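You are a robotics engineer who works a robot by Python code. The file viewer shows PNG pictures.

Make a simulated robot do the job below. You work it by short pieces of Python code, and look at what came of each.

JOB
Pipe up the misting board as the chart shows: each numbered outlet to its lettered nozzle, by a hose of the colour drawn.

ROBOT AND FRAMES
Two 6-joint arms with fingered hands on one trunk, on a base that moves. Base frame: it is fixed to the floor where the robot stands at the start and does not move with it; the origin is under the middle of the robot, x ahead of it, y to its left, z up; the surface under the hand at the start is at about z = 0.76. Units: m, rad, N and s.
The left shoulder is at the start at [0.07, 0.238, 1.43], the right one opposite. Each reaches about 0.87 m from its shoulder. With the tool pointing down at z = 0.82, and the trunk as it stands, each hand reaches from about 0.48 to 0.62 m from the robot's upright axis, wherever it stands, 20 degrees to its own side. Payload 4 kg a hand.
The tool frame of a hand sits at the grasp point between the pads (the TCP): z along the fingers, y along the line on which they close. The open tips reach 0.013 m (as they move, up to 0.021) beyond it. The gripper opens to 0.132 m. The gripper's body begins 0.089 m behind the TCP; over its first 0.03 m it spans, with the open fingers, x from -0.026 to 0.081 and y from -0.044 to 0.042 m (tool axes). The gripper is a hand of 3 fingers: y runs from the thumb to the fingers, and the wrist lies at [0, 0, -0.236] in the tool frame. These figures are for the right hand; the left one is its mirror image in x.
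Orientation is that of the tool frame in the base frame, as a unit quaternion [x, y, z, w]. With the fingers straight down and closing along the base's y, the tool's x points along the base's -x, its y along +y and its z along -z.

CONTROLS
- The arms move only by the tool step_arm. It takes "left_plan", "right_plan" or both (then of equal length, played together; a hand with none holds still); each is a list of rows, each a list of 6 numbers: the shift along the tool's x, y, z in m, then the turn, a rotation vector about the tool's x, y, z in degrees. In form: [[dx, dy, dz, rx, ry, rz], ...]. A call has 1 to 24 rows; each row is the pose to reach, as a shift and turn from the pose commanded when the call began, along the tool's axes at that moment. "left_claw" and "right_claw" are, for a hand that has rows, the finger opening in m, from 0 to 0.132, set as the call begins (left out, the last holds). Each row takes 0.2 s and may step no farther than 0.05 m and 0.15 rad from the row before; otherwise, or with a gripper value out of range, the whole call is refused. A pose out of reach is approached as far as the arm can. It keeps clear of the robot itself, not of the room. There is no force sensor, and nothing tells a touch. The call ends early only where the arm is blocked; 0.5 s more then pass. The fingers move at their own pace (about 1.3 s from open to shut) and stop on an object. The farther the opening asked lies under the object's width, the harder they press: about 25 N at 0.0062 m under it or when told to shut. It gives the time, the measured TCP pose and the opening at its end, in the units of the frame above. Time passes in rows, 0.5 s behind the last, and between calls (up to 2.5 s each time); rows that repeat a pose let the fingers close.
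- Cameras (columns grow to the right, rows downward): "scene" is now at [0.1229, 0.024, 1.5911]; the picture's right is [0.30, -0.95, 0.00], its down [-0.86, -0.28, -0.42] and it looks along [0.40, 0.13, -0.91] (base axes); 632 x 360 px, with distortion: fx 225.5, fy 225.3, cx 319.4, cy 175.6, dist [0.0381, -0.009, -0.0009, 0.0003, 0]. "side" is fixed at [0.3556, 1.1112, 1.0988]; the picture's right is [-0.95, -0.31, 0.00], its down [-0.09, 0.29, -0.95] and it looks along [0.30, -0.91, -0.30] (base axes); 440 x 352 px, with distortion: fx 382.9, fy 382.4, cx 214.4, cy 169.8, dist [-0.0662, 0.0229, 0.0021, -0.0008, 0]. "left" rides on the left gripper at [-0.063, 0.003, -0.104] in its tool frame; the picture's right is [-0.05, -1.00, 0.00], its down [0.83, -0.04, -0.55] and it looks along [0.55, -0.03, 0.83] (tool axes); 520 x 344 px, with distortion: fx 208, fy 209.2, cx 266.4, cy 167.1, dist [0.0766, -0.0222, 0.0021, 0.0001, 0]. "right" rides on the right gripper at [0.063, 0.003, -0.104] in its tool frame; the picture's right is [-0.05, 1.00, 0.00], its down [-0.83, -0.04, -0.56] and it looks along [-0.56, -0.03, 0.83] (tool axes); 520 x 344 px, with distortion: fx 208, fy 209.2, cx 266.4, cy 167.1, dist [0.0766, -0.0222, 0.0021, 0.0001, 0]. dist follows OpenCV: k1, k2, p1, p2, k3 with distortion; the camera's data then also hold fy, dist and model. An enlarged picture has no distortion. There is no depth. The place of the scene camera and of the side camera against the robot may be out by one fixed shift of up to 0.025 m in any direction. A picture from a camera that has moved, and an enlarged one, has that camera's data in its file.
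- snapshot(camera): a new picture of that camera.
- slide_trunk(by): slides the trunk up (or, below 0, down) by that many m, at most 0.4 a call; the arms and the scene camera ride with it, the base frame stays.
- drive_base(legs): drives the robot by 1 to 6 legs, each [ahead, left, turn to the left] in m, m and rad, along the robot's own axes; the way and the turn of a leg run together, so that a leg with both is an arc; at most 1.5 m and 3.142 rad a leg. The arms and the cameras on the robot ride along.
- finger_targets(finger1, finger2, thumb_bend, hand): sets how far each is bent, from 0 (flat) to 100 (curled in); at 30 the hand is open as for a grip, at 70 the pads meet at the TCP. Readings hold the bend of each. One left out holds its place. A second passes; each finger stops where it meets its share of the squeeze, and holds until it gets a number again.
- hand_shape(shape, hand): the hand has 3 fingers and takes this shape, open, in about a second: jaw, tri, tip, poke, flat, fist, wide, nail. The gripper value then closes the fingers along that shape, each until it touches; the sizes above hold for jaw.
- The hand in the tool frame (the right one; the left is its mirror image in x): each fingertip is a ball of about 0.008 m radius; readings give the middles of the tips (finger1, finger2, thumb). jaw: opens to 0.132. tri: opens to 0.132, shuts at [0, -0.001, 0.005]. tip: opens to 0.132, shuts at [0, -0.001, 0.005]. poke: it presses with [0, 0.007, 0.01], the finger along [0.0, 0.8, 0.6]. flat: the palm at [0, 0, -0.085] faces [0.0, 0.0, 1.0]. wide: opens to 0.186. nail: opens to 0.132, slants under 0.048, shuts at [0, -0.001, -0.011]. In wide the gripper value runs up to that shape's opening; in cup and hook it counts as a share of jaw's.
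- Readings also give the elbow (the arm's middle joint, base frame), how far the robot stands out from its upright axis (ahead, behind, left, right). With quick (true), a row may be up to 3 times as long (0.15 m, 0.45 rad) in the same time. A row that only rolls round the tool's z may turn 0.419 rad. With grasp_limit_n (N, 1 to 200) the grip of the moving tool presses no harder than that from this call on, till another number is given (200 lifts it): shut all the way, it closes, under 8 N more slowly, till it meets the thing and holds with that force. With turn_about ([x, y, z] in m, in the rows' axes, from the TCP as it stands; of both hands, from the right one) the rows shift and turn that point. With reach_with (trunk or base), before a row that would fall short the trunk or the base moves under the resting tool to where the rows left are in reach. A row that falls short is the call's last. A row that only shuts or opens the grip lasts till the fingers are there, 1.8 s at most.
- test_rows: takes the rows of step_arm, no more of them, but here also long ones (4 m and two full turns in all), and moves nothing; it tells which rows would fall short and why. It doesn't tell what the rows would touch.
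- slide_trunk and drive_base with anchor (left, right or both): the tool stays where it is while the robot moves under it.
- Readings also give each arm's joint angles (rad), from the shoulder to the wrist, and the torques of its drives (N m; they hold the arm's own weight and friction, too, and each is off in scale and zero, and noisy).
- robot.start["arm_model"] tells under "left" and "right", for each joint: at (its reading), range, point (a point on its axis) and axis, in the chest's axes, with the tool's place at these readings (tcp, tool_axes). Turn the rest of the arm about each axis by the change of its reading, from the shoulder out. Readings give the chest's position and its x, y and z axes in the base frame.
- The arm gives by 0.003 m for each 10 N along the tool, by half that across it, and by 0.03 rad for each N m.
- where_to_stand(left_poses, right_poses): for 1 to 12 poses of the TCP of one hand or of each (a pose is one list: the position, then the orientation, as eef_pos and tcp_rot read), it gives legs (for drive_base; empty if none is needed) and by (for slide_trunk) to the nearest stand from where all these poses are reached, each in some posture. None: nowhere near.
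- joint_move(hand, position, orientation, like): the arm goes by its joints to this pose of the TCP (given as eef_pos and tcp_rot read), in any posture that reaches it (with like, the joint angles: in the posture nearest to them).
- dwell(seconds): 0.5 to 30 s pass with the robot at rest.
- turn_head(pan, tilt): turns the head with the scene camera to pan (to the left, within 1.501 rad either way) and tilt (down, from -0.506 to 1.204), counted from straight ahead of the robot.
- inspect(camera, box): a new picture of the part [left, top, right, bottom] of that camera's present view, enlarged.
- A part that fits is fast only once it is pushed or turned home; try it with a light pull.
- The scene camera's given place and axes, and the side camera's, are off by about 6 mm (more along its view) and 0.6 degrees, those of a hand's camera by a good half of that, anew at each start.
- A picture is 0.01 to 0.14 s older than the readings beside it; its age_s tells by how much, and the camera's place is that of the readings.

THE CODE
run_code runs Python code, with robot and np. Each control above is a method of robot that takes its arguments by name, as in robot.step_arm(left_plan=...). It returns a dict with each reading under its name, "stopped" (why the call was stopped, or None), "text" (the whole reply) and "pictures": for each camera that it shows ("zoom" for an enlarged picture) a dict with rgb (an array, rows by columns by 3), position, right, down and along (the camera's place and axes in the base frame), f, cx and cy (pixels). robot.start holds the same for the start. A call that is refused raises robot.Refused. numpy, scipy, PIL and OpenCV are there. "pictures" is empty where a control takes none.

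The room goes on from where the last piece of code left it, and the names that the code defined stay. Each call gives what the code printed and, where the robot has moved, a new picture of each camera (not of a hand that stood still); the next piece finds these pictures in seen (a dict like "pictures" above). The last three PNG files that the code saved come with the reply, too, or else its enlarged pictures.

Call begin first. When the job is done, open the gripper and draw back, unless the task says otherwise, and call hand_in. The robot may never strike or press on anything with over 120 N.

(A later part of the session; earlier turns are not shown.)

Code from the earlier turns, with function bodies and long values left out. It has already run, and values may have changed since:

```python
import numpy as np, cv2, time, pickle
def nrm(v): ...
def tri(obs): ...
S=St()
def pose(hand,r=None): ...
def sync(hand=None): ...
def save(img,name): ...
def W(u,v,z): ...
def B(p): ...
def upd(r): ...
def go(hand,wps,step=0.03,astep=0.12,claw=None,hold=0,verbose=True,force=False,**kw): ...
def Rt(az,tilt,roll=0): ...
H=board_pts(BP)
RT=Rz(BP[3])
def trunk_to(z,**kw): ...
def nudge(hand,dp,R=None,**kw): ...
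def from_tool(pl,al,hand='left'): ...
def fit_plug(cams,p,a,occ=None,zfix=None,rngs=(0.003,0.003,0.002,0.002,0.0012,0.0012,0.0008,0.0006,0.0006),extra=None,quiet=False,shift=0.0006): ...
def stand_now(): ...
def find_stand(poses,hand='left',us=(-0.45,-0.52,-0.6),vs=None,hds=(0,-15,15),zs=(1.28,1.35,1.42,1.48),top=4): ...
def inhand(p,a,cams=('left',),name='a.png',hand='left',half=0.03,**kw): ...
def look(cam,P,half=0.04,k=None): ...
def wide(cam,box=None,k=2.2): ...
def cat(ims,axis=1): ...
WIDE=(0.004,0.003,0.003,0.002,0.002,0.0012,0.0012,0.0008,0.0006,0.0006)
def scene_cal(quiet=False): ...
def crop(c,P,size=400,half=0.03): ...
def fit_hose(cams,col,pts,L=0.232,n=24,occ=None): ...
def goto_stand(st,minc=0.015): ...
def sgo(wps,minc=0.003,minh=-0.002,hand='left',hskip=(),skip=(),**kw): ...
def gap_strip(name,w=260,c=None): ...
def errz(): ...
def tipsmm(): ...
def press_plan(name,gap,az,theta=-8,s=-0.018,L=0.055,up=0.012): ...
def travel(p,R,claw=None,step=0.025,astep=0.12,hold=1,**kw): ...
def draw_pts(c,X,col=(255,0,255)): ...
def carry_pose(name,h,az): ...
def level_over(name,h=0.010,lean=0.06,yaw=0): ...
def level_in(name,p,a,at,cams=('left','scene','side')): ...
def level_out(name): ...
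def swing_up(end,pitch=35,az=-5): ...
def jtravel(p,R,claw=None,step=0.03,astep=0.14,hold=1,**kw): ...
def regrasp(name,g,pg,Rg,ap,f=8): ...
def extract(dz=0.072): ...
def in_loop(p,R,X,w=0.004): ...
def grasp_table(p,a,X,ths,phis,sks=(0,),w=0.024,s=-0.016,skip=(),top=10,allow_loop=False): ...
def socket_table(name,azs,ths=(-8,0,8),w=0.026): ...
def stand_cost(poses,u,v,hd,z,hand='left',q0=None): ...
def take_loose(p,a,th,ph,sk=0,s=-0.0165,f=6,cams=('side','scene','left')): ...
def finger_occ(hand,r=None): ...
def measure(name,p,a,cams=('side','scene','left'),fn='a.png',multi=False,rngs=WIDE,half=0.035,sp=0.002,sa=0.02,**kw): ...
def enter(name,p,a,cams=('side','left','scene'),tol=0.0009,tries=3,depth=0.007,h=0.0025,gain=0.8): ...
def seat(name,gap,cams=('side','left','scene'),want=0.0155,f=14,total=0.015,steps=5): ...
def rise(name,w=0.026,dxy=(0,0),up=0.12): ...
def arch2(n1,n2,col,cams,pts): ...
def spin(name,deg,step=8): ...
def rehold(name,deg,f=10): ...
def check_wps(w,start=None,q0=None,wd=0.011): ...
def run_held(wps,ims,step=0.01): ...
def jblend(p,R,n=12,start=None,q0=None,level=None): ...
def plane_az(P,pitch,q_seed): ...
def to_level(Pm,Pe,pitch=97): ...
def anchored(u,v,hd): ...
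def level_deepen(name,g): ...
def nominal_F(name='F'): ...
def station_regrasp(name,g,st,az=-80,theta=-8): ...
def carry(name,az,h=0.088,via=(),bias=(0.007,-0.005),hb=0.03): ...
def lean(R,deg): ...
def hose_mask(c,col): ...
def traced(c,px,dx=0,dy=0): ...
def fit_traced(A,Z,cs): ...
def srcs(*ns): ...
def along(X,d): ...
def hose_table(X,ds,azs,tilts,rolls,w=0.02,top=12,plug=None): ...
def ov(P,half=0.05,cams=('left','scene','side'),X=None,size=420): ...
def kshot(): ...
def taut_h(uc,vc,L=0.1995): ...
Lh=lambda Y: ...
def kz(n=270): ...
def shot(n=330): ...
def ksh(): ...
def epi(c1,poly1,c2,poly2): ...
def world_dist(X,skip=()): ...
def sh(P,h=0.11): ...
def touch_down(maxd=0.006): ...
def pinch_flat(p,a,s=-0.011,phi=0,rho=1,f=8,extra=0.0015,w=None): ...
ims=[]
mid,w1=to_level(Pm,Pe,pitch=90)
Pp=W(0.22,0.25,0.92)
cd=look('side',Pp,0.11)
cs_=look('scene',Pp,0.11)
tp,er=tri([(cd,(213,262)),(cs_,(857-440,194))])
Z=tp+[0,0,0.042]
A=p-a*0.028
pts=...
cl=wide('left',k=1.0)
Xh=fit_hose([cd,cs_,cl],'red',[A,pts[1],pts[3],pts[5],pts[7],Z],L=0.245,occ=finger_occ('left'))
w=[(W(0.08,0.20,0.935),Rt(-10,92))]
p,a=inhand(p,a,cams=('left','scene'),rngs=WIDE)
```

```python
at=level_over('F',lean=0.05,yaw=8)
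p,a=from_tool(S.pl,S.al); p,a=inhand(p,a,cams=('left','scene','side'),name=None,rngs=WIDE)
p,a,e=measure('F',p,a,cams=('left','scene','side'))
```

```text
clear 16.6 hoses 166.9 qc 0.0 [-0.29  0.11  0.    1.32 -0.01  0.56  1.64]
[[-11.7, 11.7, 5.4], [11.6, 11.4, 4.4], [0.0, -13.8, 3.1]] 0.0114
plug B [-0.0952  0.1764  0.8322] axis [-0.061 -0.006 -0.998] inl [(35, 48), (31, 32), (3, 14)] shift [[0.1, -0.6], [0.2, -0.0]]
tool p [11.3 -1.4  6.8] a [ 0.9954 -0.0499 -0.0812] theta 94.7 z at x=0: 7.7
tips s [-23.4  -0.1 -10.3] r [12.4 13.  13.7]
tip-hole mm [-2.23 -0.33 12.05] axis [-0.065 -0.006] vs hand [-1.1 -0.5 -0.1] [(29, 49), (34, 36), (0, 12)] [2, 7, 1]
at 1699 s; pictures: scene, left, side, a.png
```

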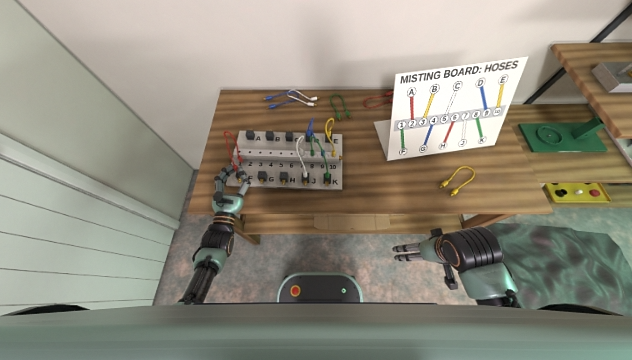

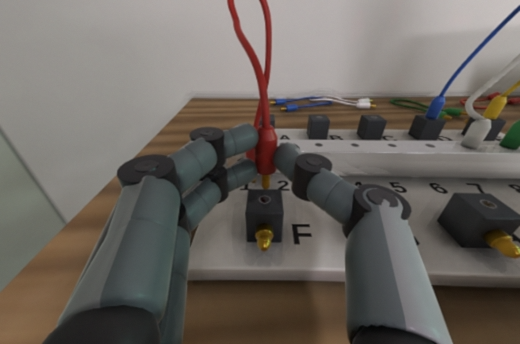

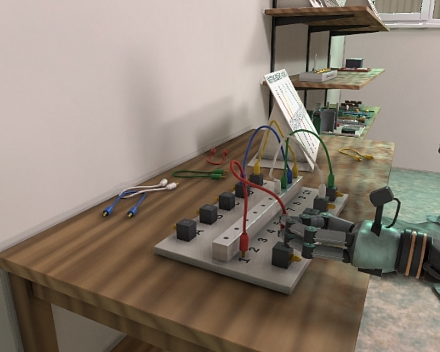

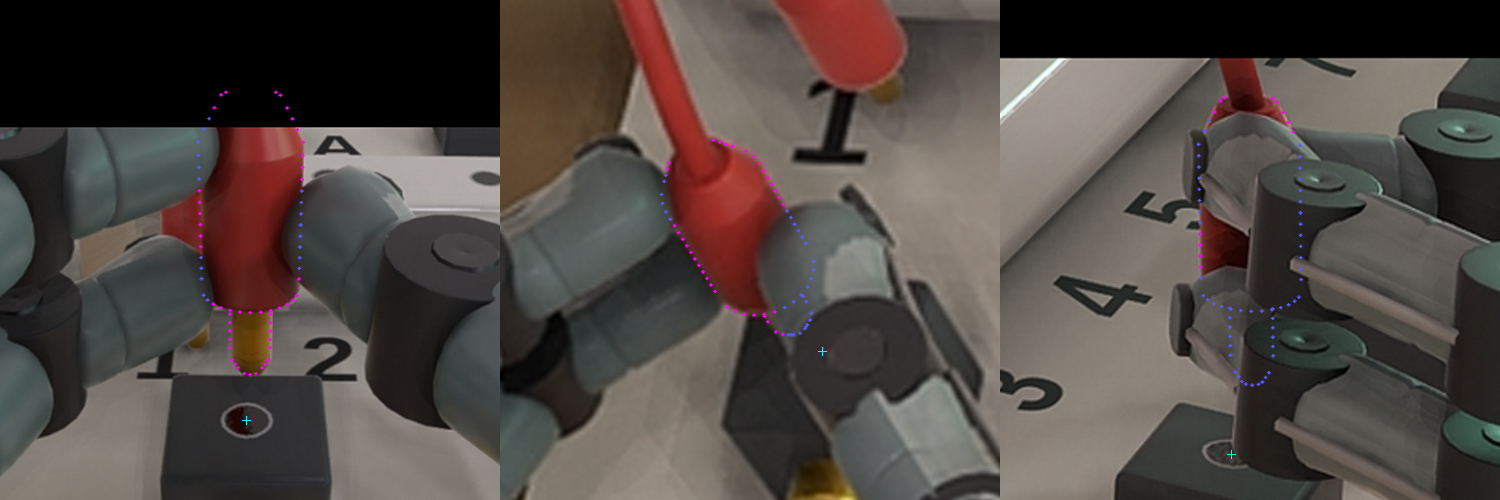

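```python
g=level_in('F',p,a,RT@nrm([-0.025,0,-1])); print(g)
```

```text
tip-hole mm [-0.16  0.89  1.39] axis [-0.029  0.007] vs hand [ 0.6 -1.  -1.5] [(33, 50), (35, 35), (12, 12)] [3, 7, 0]
F gap mm 10.29 axis [-0.035  0.011 -0.999] xy [0.9 0.2] [(25, 35), (28, 28)]
F gap mm 6.49 axis [-0.045  0.031 -0.999] xy [ 0.6 -0.2] [(24, 30), (30, 30)]
grip 0.0131 [66.0, 66.0, 66.0] [[-11.7, 14.1, 5.4], [12.5, 14.1, 4.6], [-0.6, -14.9, 4.2]]
grip 0.0229 [64.0, 63.0, 63.0] [[-11.8, 18.5, 4.5], [12.5, 19.3, 4.3], [-0.5, -19.8, 4.1]]
F gap mm 6.57 axis [-0.054  0.021 -0.998] xy [ 0.4 -0.3] [(39, 52), (47, 50), (15, 20)]
0.0065745316047827185
at 1706 s; pictures: scene, left, side, a.png
```

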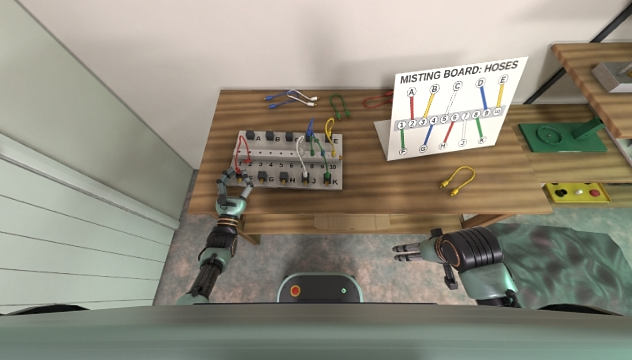

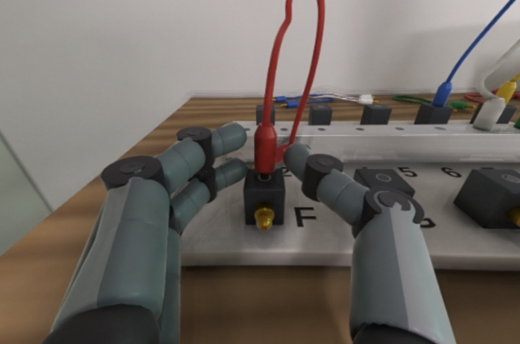

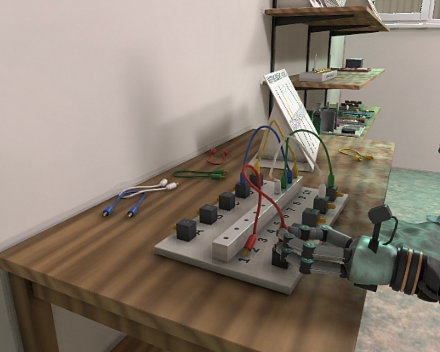

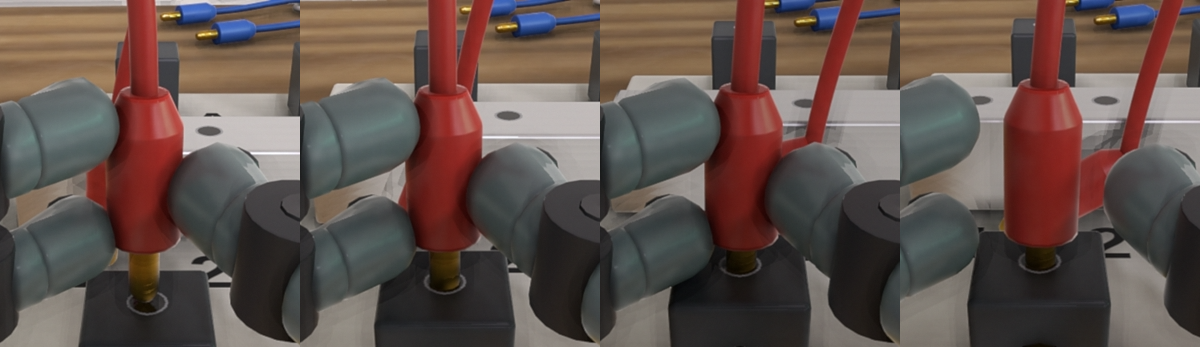

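```python
cams=level_out('F')
P=H['F']+RT@np.array([0.03,0.0,0.05])
cd=look('side',P,0.085); cs_=look('scene',P,0.085); cl=wide('left',k=1.0)
save(cat([cd['rgb'],cs_['rgb'],cl['rgb']]),'a.png')
```

```text
lag 0.001793841707570564
at 1710 s; pictures: scene, left, side, a.png
```

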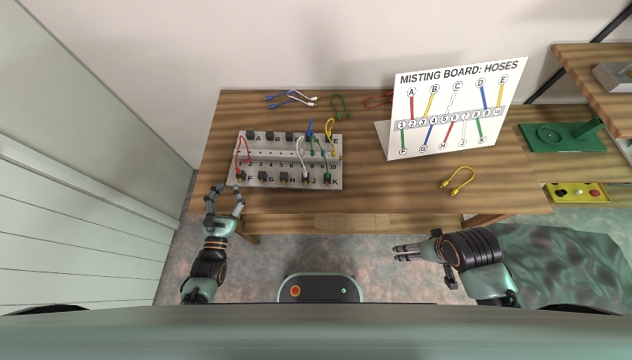

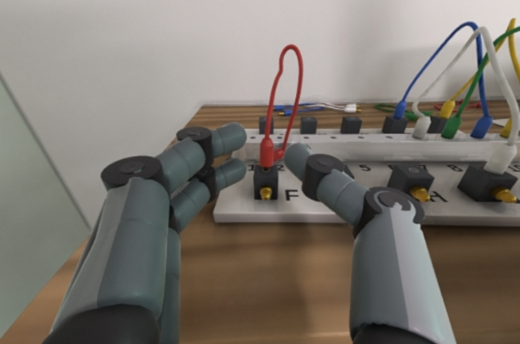

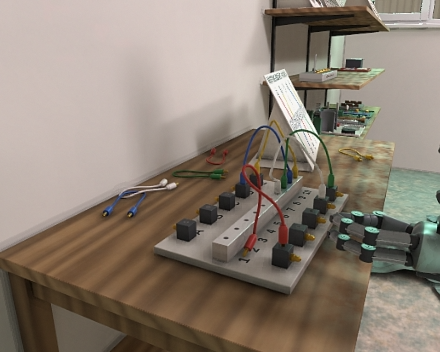

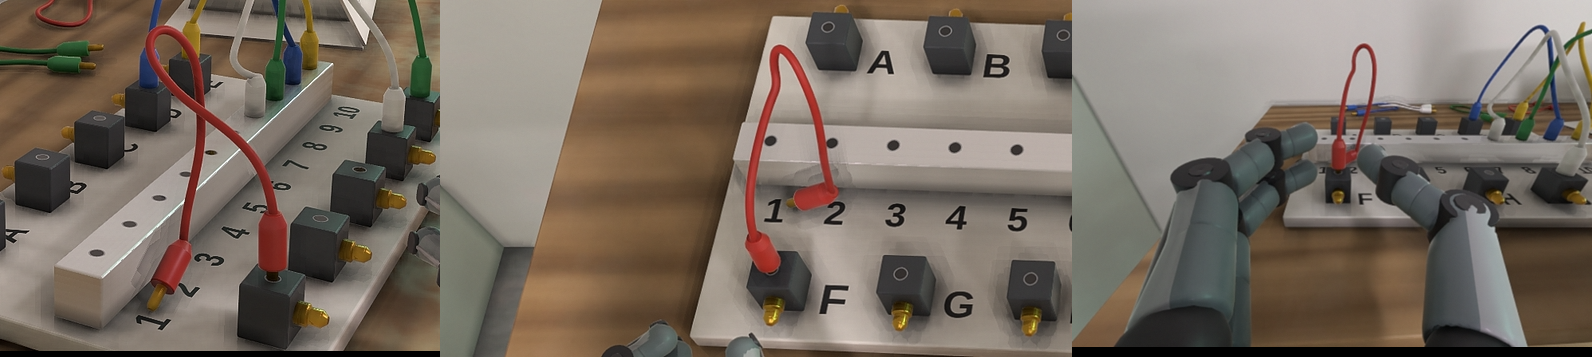

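```python
A=H['F']+[0,0,0.0345]; Z,er=tri([(cd,(184,242)),(cs_,(833-440,191)),(cl,(1357-1072,155))]); print(B(Z),er)
t1=traced(cd,[(272,212),(262,175),(232,135),(190,105),(158,72),(151,45),(165,30),(190,52),(201,100),(196,170),(184,242)])
t2=traced(cs_,[(753,233),(752,190),(758,140),(771,100),(776,80),(773,60),(781,47),(798,68),(816,115),(827,160),(833,191)],dx=440)
pts=[A]+[tri([(cd,q1),(cs_,(q2[0]-440,q2[1]))])[0] for q1,q2 in[((232,135),(758,140)),((158,72),(776,80)),((165,30),(781,47)),((201,100),(816,115))]]+[Z]
X=fit_hose([cd,cs_,cl],'red',pts,L=0.24,occ=finger_occ('left')); print(np.round(B(X[::4]),3).tolist())
save(cat([draw_pts(c,X) for c in(cd,cs_,cl)]),'b.png')
def station_regrasp2(name,g,st,X,az=-80,theta=-8):
    HOSES['cur']=X; p0,R0=S.cmd['left']; b=B(p0)
    sgo((W(-0.24,b[1]-0.01,0.93),R0),step=0.025,verbose=False)
    if st[3]>stand_now()[3]+0.005: trunk_to(st[3])
    pg,Rg,ap=press_plan(name,g,az,theta=theta)
    jtravel(W(-0.17,b[1]-0.02,0.985),Rt(-15,35),claw=0.028,hold=0)
    goto_stand(st); travel(ap[0][0]-[0,0,0.02],Rg); scene_cal(quiet=True)
    regrasp(name,g,pg,Rg,ap)
pg,Rg,ap=press_plan('F',g,-180,theta=-8); ph=press_plan('H',0.0,-185,theta=-8)[:2]
print(hose_clear(pg,Rg,X[2:],0.028))
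st=find_stand([ap[0],(pg,Rg),ph,(ph[0]+[0,0,0.1],ph[1])],us=(-0.55,-0.6),vs=(-0.2,-0.26,-0.32,-0.38),hds=(0,),zs=(1.38,1.42),top=6)
```

```text
[-0.0387  0.1499  0.7992] [0.0014, 0.0003, 0.0017]
[[-0.095, 0.176, 0.841], [-0.086, 0.173, 0.859], [-0.071, 0.17, 0.873], [-0.052, 0.165, 0.882], [-0.034, 0.16, 0.891], [-0.02, 0.156, 0.906], [-0.026, 0.142, 0.914], [-0.036, 0.136, 0.897], [-0.04, 0.137, 0.877], [-0.042, 0.141, 0.856], [-0.04, 0.145, 0.835], [-0.039, 0.149, 0.815]]
0.016278929030650258
0.36 0.0 (-0.6, -0.26, 0.0, 1.38) [ 0.18  0.19  0.    1.76  0.21 -1.8  -1.66]
0.39 0.0 (-0.6, -0.26, 0.0, 1.42) [ 0.15  0.17  0.    1.67  0.19 -1.68 -1.68]
0.45 0.0 (-0.55, -0.26, 0.0, 1.38) [ 0.03  0.23  0.    1.94  0.26 -1.82 -1.61]
0.48 0.0 (-0.55, -0.26, 0.0, 1.42) [-0.    0.21  0.    1.85  0.23 -1.7  -1.64]
0.48 0.0 (-0.6, -0.32, 0.0, 1.38) [ 0.18  0.38  0.    1.71  0.41 -1.74 -1.65]
0.51 0.0 (-0.6, -0.32, 0.0, 1.42) [ 0.16  0.35  0.    1.62  0.37 -1.63 -1.69]
at 1710 s; pictures: b.png
```

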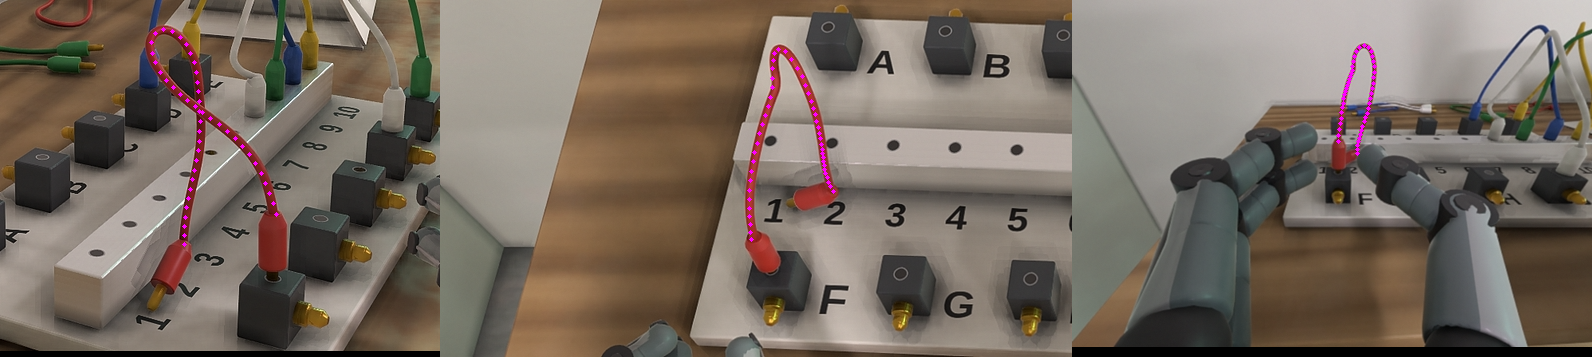

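```python
st=(-0.56,-0.35,0,1.39); print(stand_cost([ap[0],(pg,Rg),ph],*st))
station_regrasp2('F',g,st,X,az=-180)
```

```text
(np.float64(0.47072424185012474), [array([-0.3051,  1.2677,  0.    ,  1.6988,  1.2212, -1.1685, -1.4866]), array([ 0.1421,  0.6702,  0.    ,  1.1672,  0.7177, -1.2639, -1.8775]), array([ 0.0226,  0.4046,  0.    ,  1.5205,  0.4271, -1.4107, -1.7259])])
chest z 1.391
jroute try 0 clear 137.6 hoses 92.6 qc 1.18 [-0.33  0.41  0.    2.28  0.4  -1.28  1.59]
left B [-0.1712  0.161   0.9843] err mm [-1.2  1.3 -0.7] deg [-0.05 -0.05 -0.08] w 0.0289 q [-0.35  0.42  0.    2.3   0.4  -1.28  1.6 ]
base B [-0.563  -0.3537] hd -0.37
route try 0 clear 127.9 hoses 67.0 qc 0.00 [-0.2   1.12  0.    1.64  1.1  -1.26 -1.55]
left B [-0.1508  0.1785  0.9468] err mm [-0.3 -2.3  1.7] deg [-0.05 -0.07 -0.01] w 0.0289 q [-0.23  1.14  0.    1.66  1.12 -1.24 -1.53]
clear 14.5 hoses 9.5 qc 0.0
  off [ 0.8 -3.4  2.5] [(36, 51)]
  off [ 0.3 -0.6  0.1] [(32, 51)]
grip 0.004 [70.0, 69.0, 68.0] [[-11.6, 8.8, 4.8], [12.0, 8.1, 6.3], [0.1, -11.4, 4.1]]
F gap mm 7.48 axis [-0.024  0.03  -0.999] xy [-0.2  0. ] [(10, 30), (23, 28)]
[-3.8  1.3 20.8] [-0.1633 -0.0278  0.9862]
at 1732 s; pictures: scene, right, left, side, a.png
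```

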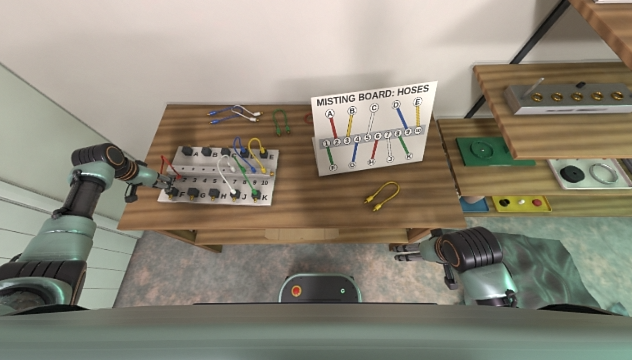

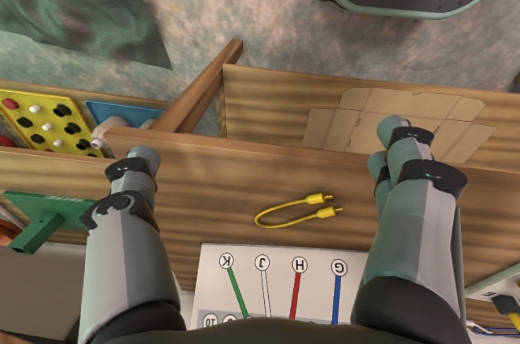

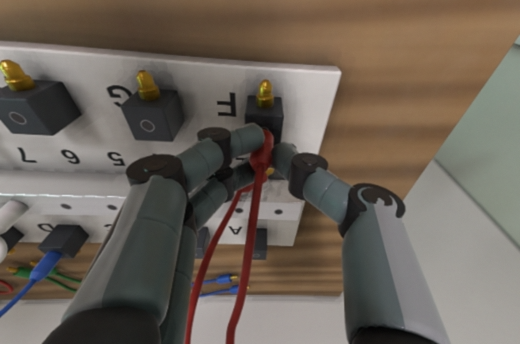

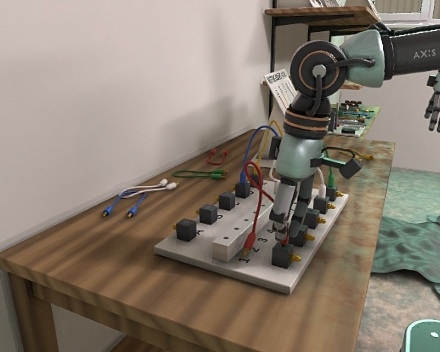

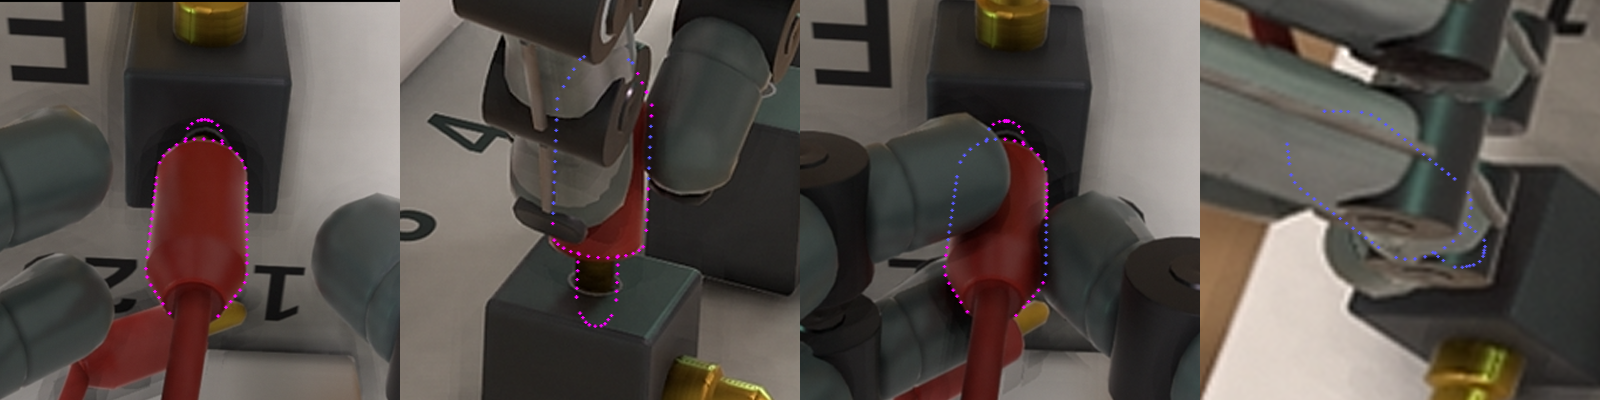

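```python
p,a=extract()
P0,R=carry_pose('H',0.088,-185); pc,Rc=S.cmd['left']
w=[(np.r_[pc[:2],max(pc[2],P0[2])],Rc),(P0+RT@np.array([0,0.03,0]),R)]
check_wps(w+[carry_pose('H',0.03,-185),carry_pose('H',-0.014,-185)],wd=0.006)
go('left',w,step=0.02,astep=0.08,hold=10); scene_cal(quiet=True)
p,a=from_tool(S.pl,S.al); P=p+RT@np.array([0.04,0,0.0])
cd=look('side',P,0.09); cs_=look('scene',P,0.09)
save(cat([cd['rgb'],cs_['rgb']]),'a.png')
```

```text
plug B [-0.0954  0.1783  0.8843] axis [-0.06   0.061 -0.996] inl [(23, 47), (28, 39), (8, 9)] shift [[0.1, -0.9], [0.1, -0.5]]
tool p [-4.5  0.9 22.4] a [-0.1996 -0.0557  0.9783] theta 12.0 z at x=0: 0.4
tips s [-16.2 -19.4 -18.1] r [12.6 14.3 13.4]
clear 6.1 hoses 18.2 qc 0.0 [ 0.01  0.45  0.    1.5   0.54 -1.33 -1.74]
left B [-0.1005  0.0562  0.9316] err mm [ 1.3 -0.4  0.7] deg [ 0.05  0.06 -0.14] w 0.0032 q [-0.01  0.71  0.    1.74  0.78 -1.5  -1.59]
at 1744 s; pictures: scene, left, side, a.png
```

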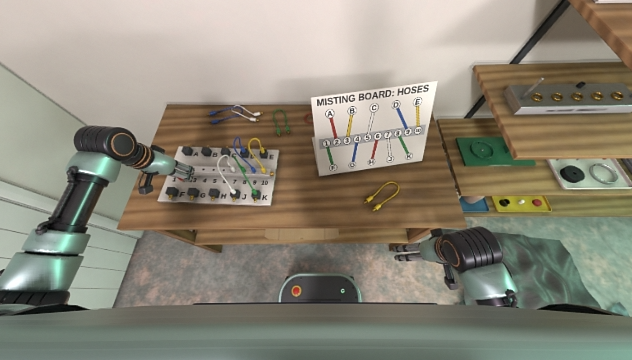

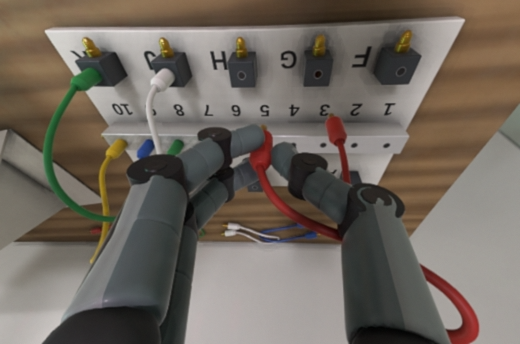

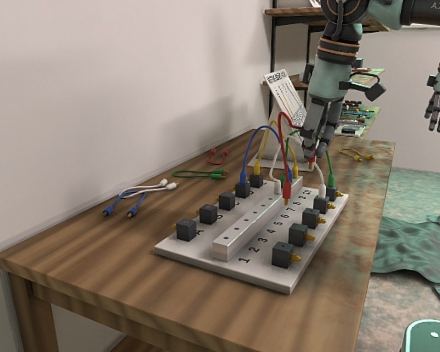

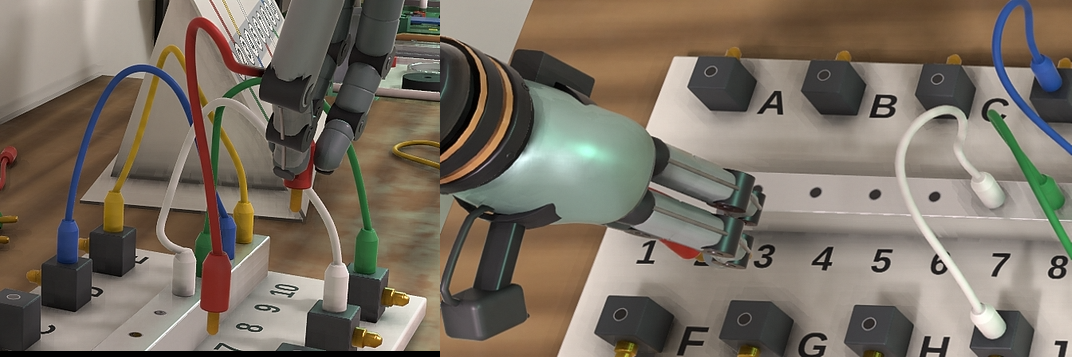

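```python
def free_end(cd,cl,px_d,px_l,cams=('side','left','scene')):
    tp,er=tri([(cd,px_d),(cl,px_l)]); a2=np.array([0,0,-1.]); p2=tp-a2*0.014; oc=finger_occ('left')
    cs=[look(k,p2,0.03) for k in cams]; p2,a2=fit_plug(cs,p2,a2,occ=oc,rngs=WIDE,shift=0.001); return p2,a2
cl=wide('left',k=1.0)
p2,a2=free_end(cd,cl,(212,334),(331,114),cams=('side','left'))
p,a=from_tool(S.pl,S.al); rel_=(p2-p)@RT; print('free end rel',rel_,np.hypot(*rel_[:2]),np.degrees(np.arctan2(rel_[1],rel_[0])))
for az in(-200,-215,-230,-245):
    print(az,check_wps([carry_pose('H',0.088,az),carry_pose('H',0.025,az)],wd=0.006)['q'][6])
```

```text
plug B [-0.0771  0.1095  0.8589] axis [ 0.009  0.01  -1.   ] inl [(70, 70), (29, 64)] shift [[-0.7, -1.5]]
free end rel [ 0.0237  0.0555 -0.05  ] 0.0602936528719087 66.89122900011881
clear 45.1 hoses 29.2 qc 0.0 [ 0.02  0.52  0.    1.58  0.65 -1.44 -1.96]
-200 -1.961389163273097
clear 45.2 hoses 34.9 qc 0.0 [ 0.06  0.53  0.    1.53  0.7  -1.47 -2.25]
-215 -2.2478446794839586
clear 45.1 hoses 39.8 qc 0.0 [ 0.11  0.52  0.    1.48  0.71 -1.52 -2.53]
-230 -2.532550828771737
clear 45.1 hoses 43.1 qc 0.0 [ 0.15  0.5   0.    1.42  0.71 -1.58 -2.81]
-245 -2.8135989230000864
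at 1744 s; pictures: 2803_zoom.png, 2804_zoom.png, 2805_zoom.png
```

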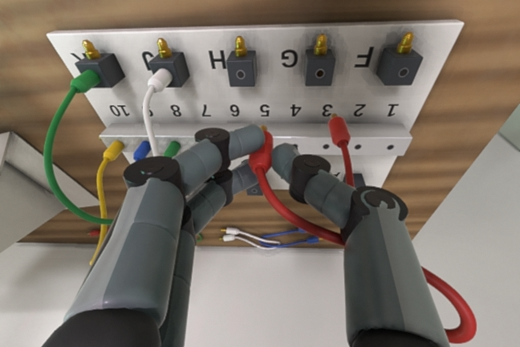

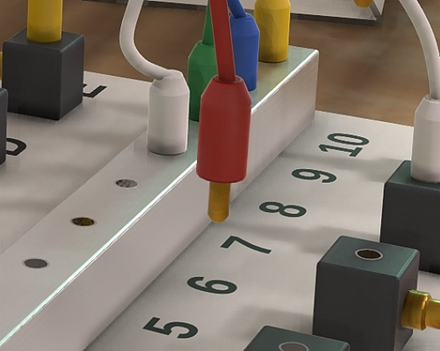

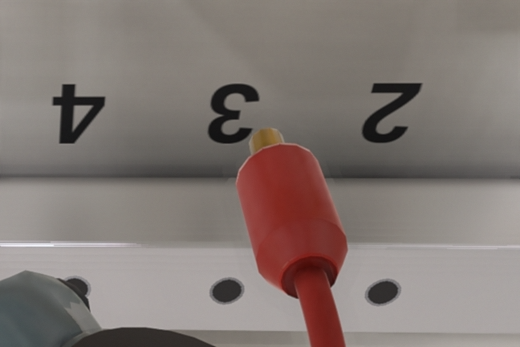

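```python
w=[carry_pose('H',0.085,-215),carry_pose('H',0.08,-243)]
go('left',w,step=0.01,astep=0.05,hold=10,verbose=False)
go('left',carry_pose('H',0.035,-243),step=0.008,hold=8)
P=W(-0.06,0.02,0.84)
cd=look('side',P,0.085); cs_=look('scene',P,0.085)
save(cat([cd['rgb'],cs_['rgb']]),'a.png')
```

```text
left B [-0.0998  0.0254  0.8774] err mm [ 0.3  0.1 -0.5] deg [0.35 0.02 0.01] w 0.0032 q [ 0.14  0.52  0.    1.48  0.71 -1.6  -2.75]
at 1754 s; pictures: scene, left, side, a.png
```

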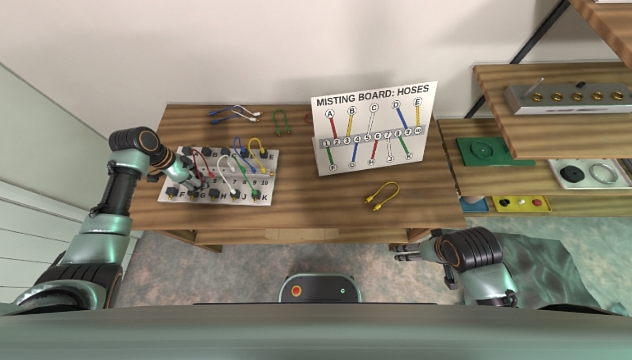

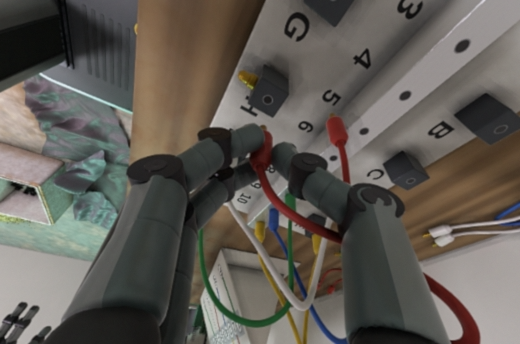

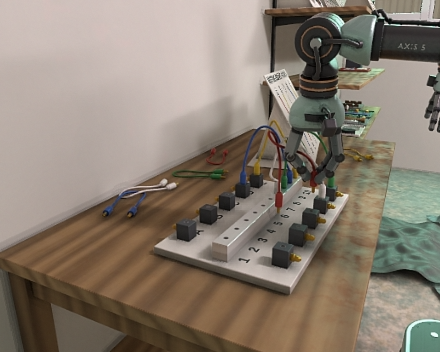

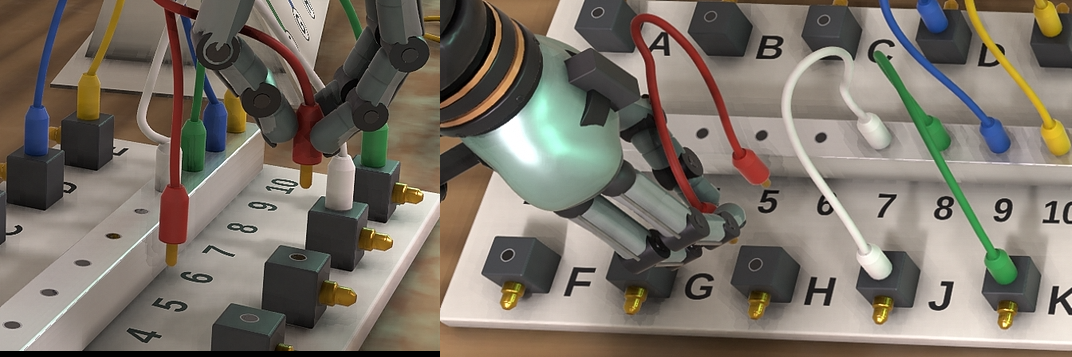

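```python
off=RT@np.array([-0.010,-0.018,0]); ims=[]
def cp(h,az,o=0): 
    P_,R_=carry_pose('H',h,az); return P_+off*o,R_
def two(n=330): return cat([crop(look('side',P,0.07),P+[0,0,-0.005],n,0.07),crop(look('scene',P,0.07),P+[0,0,-0.005],n,0.07)],0)
w=[cp(0.034,-243,1),cp(0.018,-243,1),cp(0.012,-235,0.5),cp(0.008,-222,0)]
check_wps(w,wd=0.006)
for x in w:
    go('left',x,step=0.004,astep=0.04,hold=4,verbose=False); ims.append(two())
save(cat(ims),'a.png')
```

```text
clear 28.2 hoses 31.8 qc 0.0 [ 0.08  0.5   0.    1.45  0.69 -1.46 -2.41]
at 1763 s; pictures: scene, left, side, a.png
```

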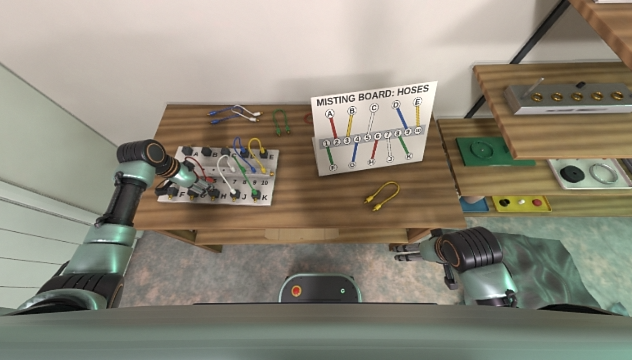

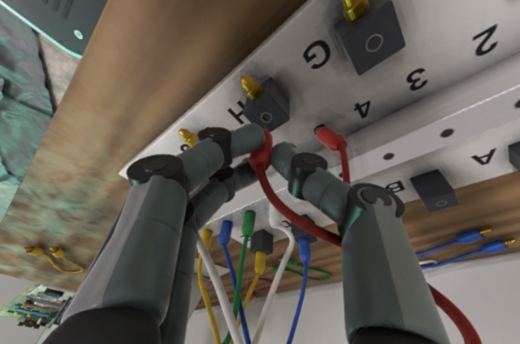

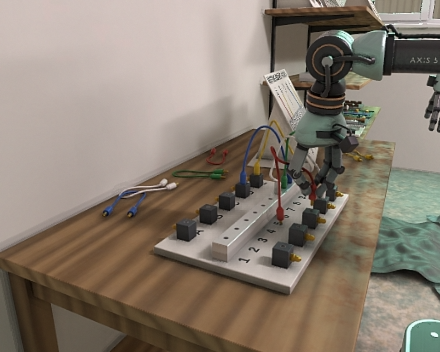

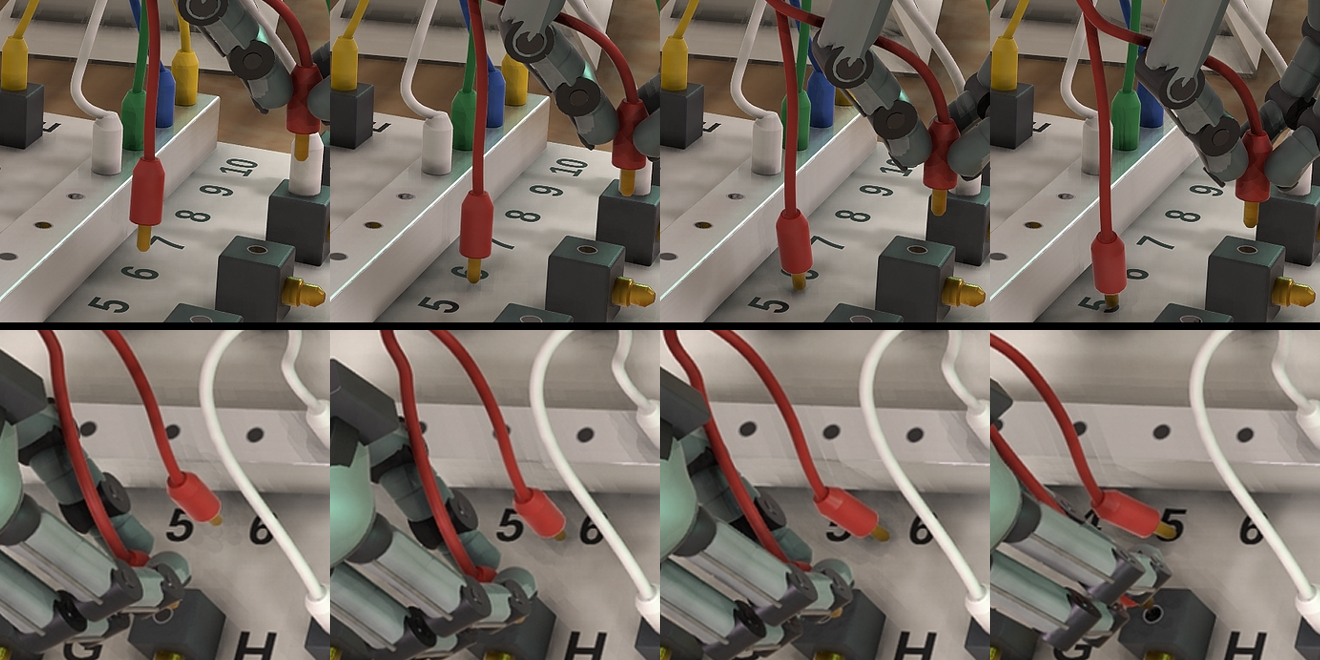

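```python
go('left',cp(0.009,-236,0),step=0.004,astep=0.04,hold=4,verbose=False); i0=two()
p,a=from_tool(S.pl,S.al); p,a=inhand(p,a,cams=('side','left','scene'),name=None,rngs=WIDE)
p,a,e=measure('H',p,a,cams=('side','left','scene'),fn=None)
g,p,a=enter('H',p,a)
save(cat([i0,two()]),'c.png')
```

```text
plug B [-0.1025  0.0248  0.8306] axis [-0.014 -0.043 -0.999] inl [(50, 54), (29, 41), (8, 14)] shift [[-1.0, -1.0], [0.3, 0.4]]
tool p [-4.2  2.6 22.2] a [-0.1626 -0.0185  0.9865] theta 9.4 z at x=0: -3.1
tips s [-16.  -18.7 -18.3] r [11.7 14.4 14.4]
tip-hole mm [-0.23 -2.38  9.37] axis [-0.017 -0.025] vs hand [ 0.5 -2.4 -1.1] [(50, 54), (26, 39), (10, 15)] [2, 1, 5]
tip-hole mm [0.44 1.78 4.29] axis [ 0.012 -0.031] vs hand [ 0.5 -0.2  0.3] [(49, 53), (15, 35), (0, 9)] [2, 0, 4]
tip-hole mm [-0.28  1.89  2.65] axis [-0.01  -0.023] vs hand [-0.6  1.7  2.1] [(47, 53), (18, 41), (1, 8)] [2, 0, 4]
tip-hole mm [ 0.43 -3.23  1.07] axis [ 0.006 -0.011] vs hand [ 1.1 -0.3 -0.8] [(47, 53), (35, 39), (0, 8)] [2, 1, 4]
Traceback (most recent call last):
  File "code302", line 4, in <module>
    g,p,a=enter('H',p,a)
          ~~~~~^^^^^^^^^
  File "code178", line 24, in enter
    if np.linalg.norm(e[:2])>0.0018: save(cat(ims),'a.png'); raise MoveErr('not aligned')
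                                                             ^^^^^^^^^^^^^^^^^^^^^^^^^^^^
MoveErr: not aligned
at 1768 s; pictures: scene, left, side, a.png
```

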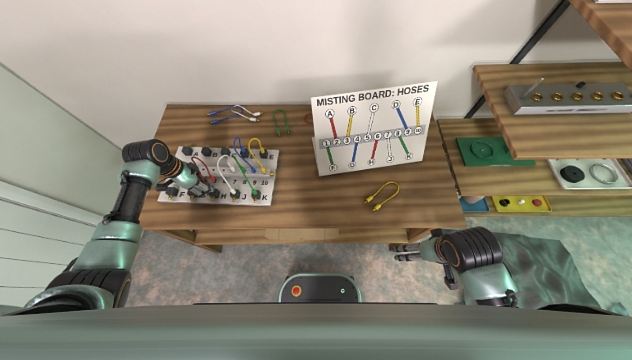

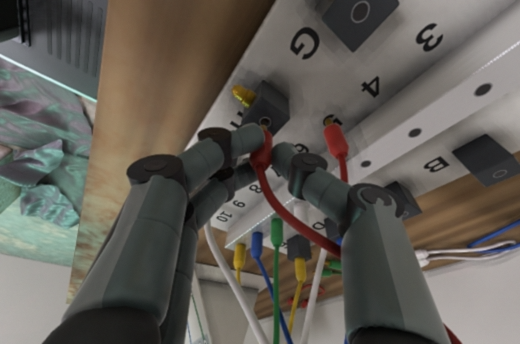

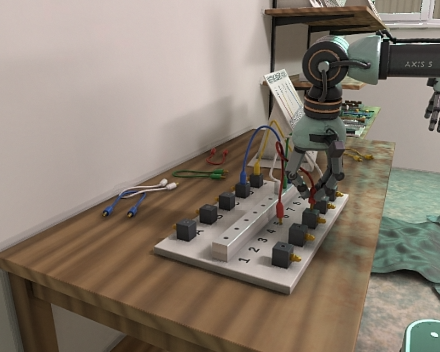

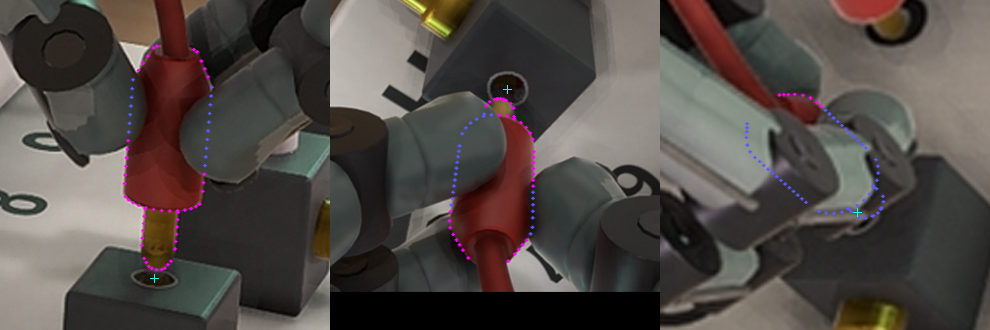

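```python
p,a=from_tool(S.pl,S.al); p,a=inhand(p,a,cams=('side','left'),name=None,rngs=WIDE)
p,a,e=measure('H',p,a,cams=('side','left'),fn=None)
nudge('left',np.r_[-e[:2]*0.9,0.0025-e[2]],step=0.002,hold=3,verbose=False)
p,a=from_tool(S.pl,S.al); p,a,e=measure('H',p,a,cams=('side','left'),fn='a.png',half=0.02)
```

```text
plug B [-0.1017  0.0205  0.8209] axis [ 0.004 -0.009 -1.   ] inl [(48, 53), (32, 38)] shift [[-0.8, -0.6]]
tool p [-2.9  2.2 23.5] a [-0.177  -0.0257  0.9839] theta 10.3 z at x=0: 7.1
tips s [-17.  -20.  -19.3] r [13.3 12.9 14.1]
tip-hole mm [ 0.45 -3.35  0.97] axis [ 0.004 -0.006] vs hand [0.  0.6 0.2] [(48, 53), (34, 40)] [2, 1]
tip-hole mm [ 0.01 -0.18  3.22] axis [ 0.009 -0.023] vs hand [0.4 0.8 1.7] [(49, 52), (35, 38)] [2, 0]
at 1769 s; pictures: scene, side, a.png
```

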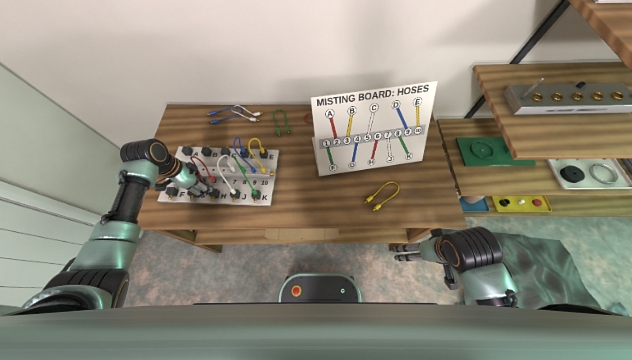

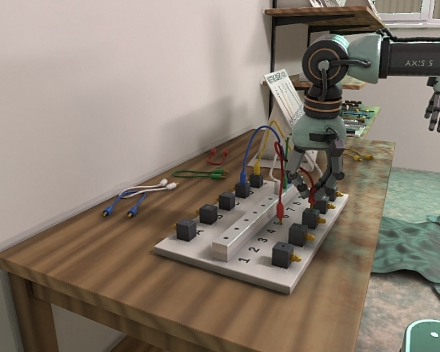

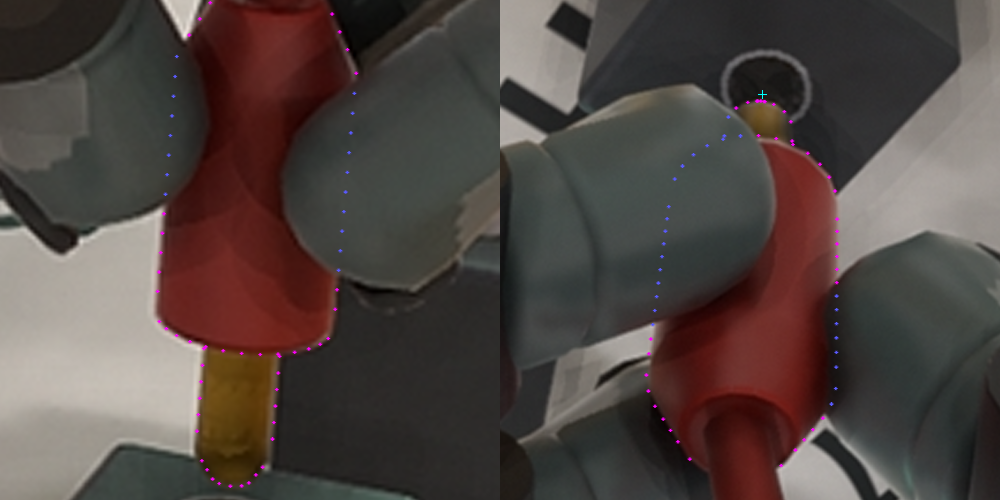

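```python
z0=errz(); zt=pose('left')[0][2]
nudge('left',np.r_[(RT@np.array([-0.0001,0.0007,0]))[:2],-e[2]-0.007],step=0.002,hold=3,verbose=False)
g=p[2]-H['H'][2]-(zt-pose('left')[0][2]); print('lag change',round((errz()-z0)*1000,1),'gap by the hand',round(g*1000,1),tipsmm())
save(cat([gap_strip('H',330),two()[:330],two()[330:]]),'a.png')
```

```text
lag change 0.3 gap by the hand 7.3 [[-12.2, 8.0, 3.5], [12.1, 8.1, 6.0], [-0.3, -10.8, 3.8]]
at 1774 s; pictures: scene, left, side, a.png
```

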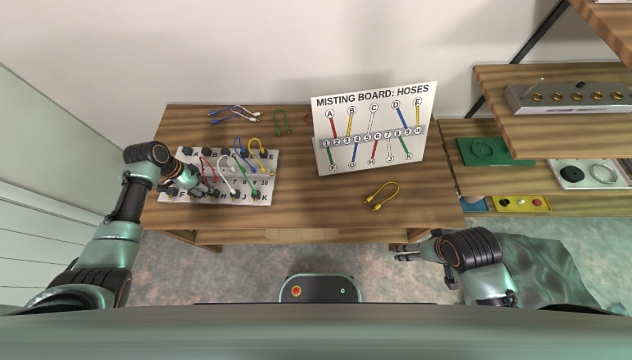

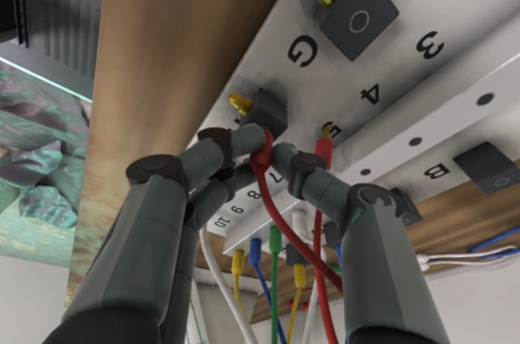

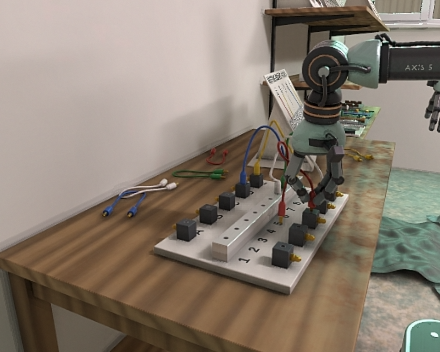

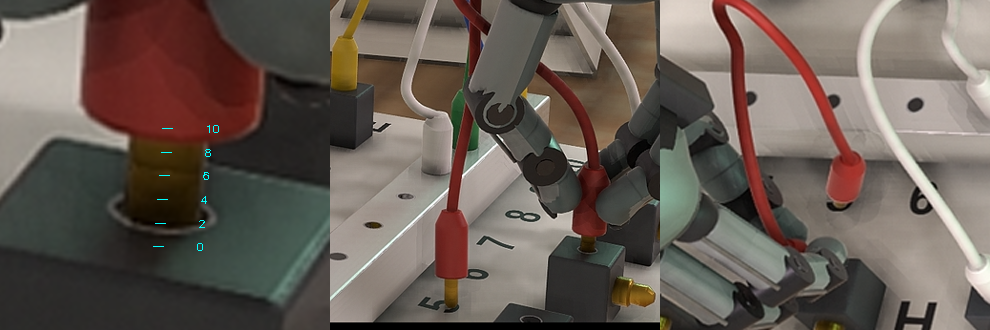

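```python
ims=[two()]
for d in(15,15):
    spin('H',d); ims.append(two())
nudge('left',[0,0,-0.0035],step=0.0015,hold=3,verbose=False); ims.append(two())
save(cat(ims),'a.png'); save(gap_strip('H',330),'b.png')
```

```text
lag [ 1.5 -0.5  2.1] [ 0.1  0.2 -0.3] [[-11.9, 8.3, 5.6], [12.1, 8.1, 6.0], [-0.3, -10.8, 3.8]]
lag [1.1 0.1 0.3] [ 0.   0.1 -0.2] [[-11.9, 8.3, 5.6], [11.1, 7.5, 4.9], [-0.5, -11.2, 3.7]]
at 1778 s; pictures: scene, left, side, a.png, b.png
```

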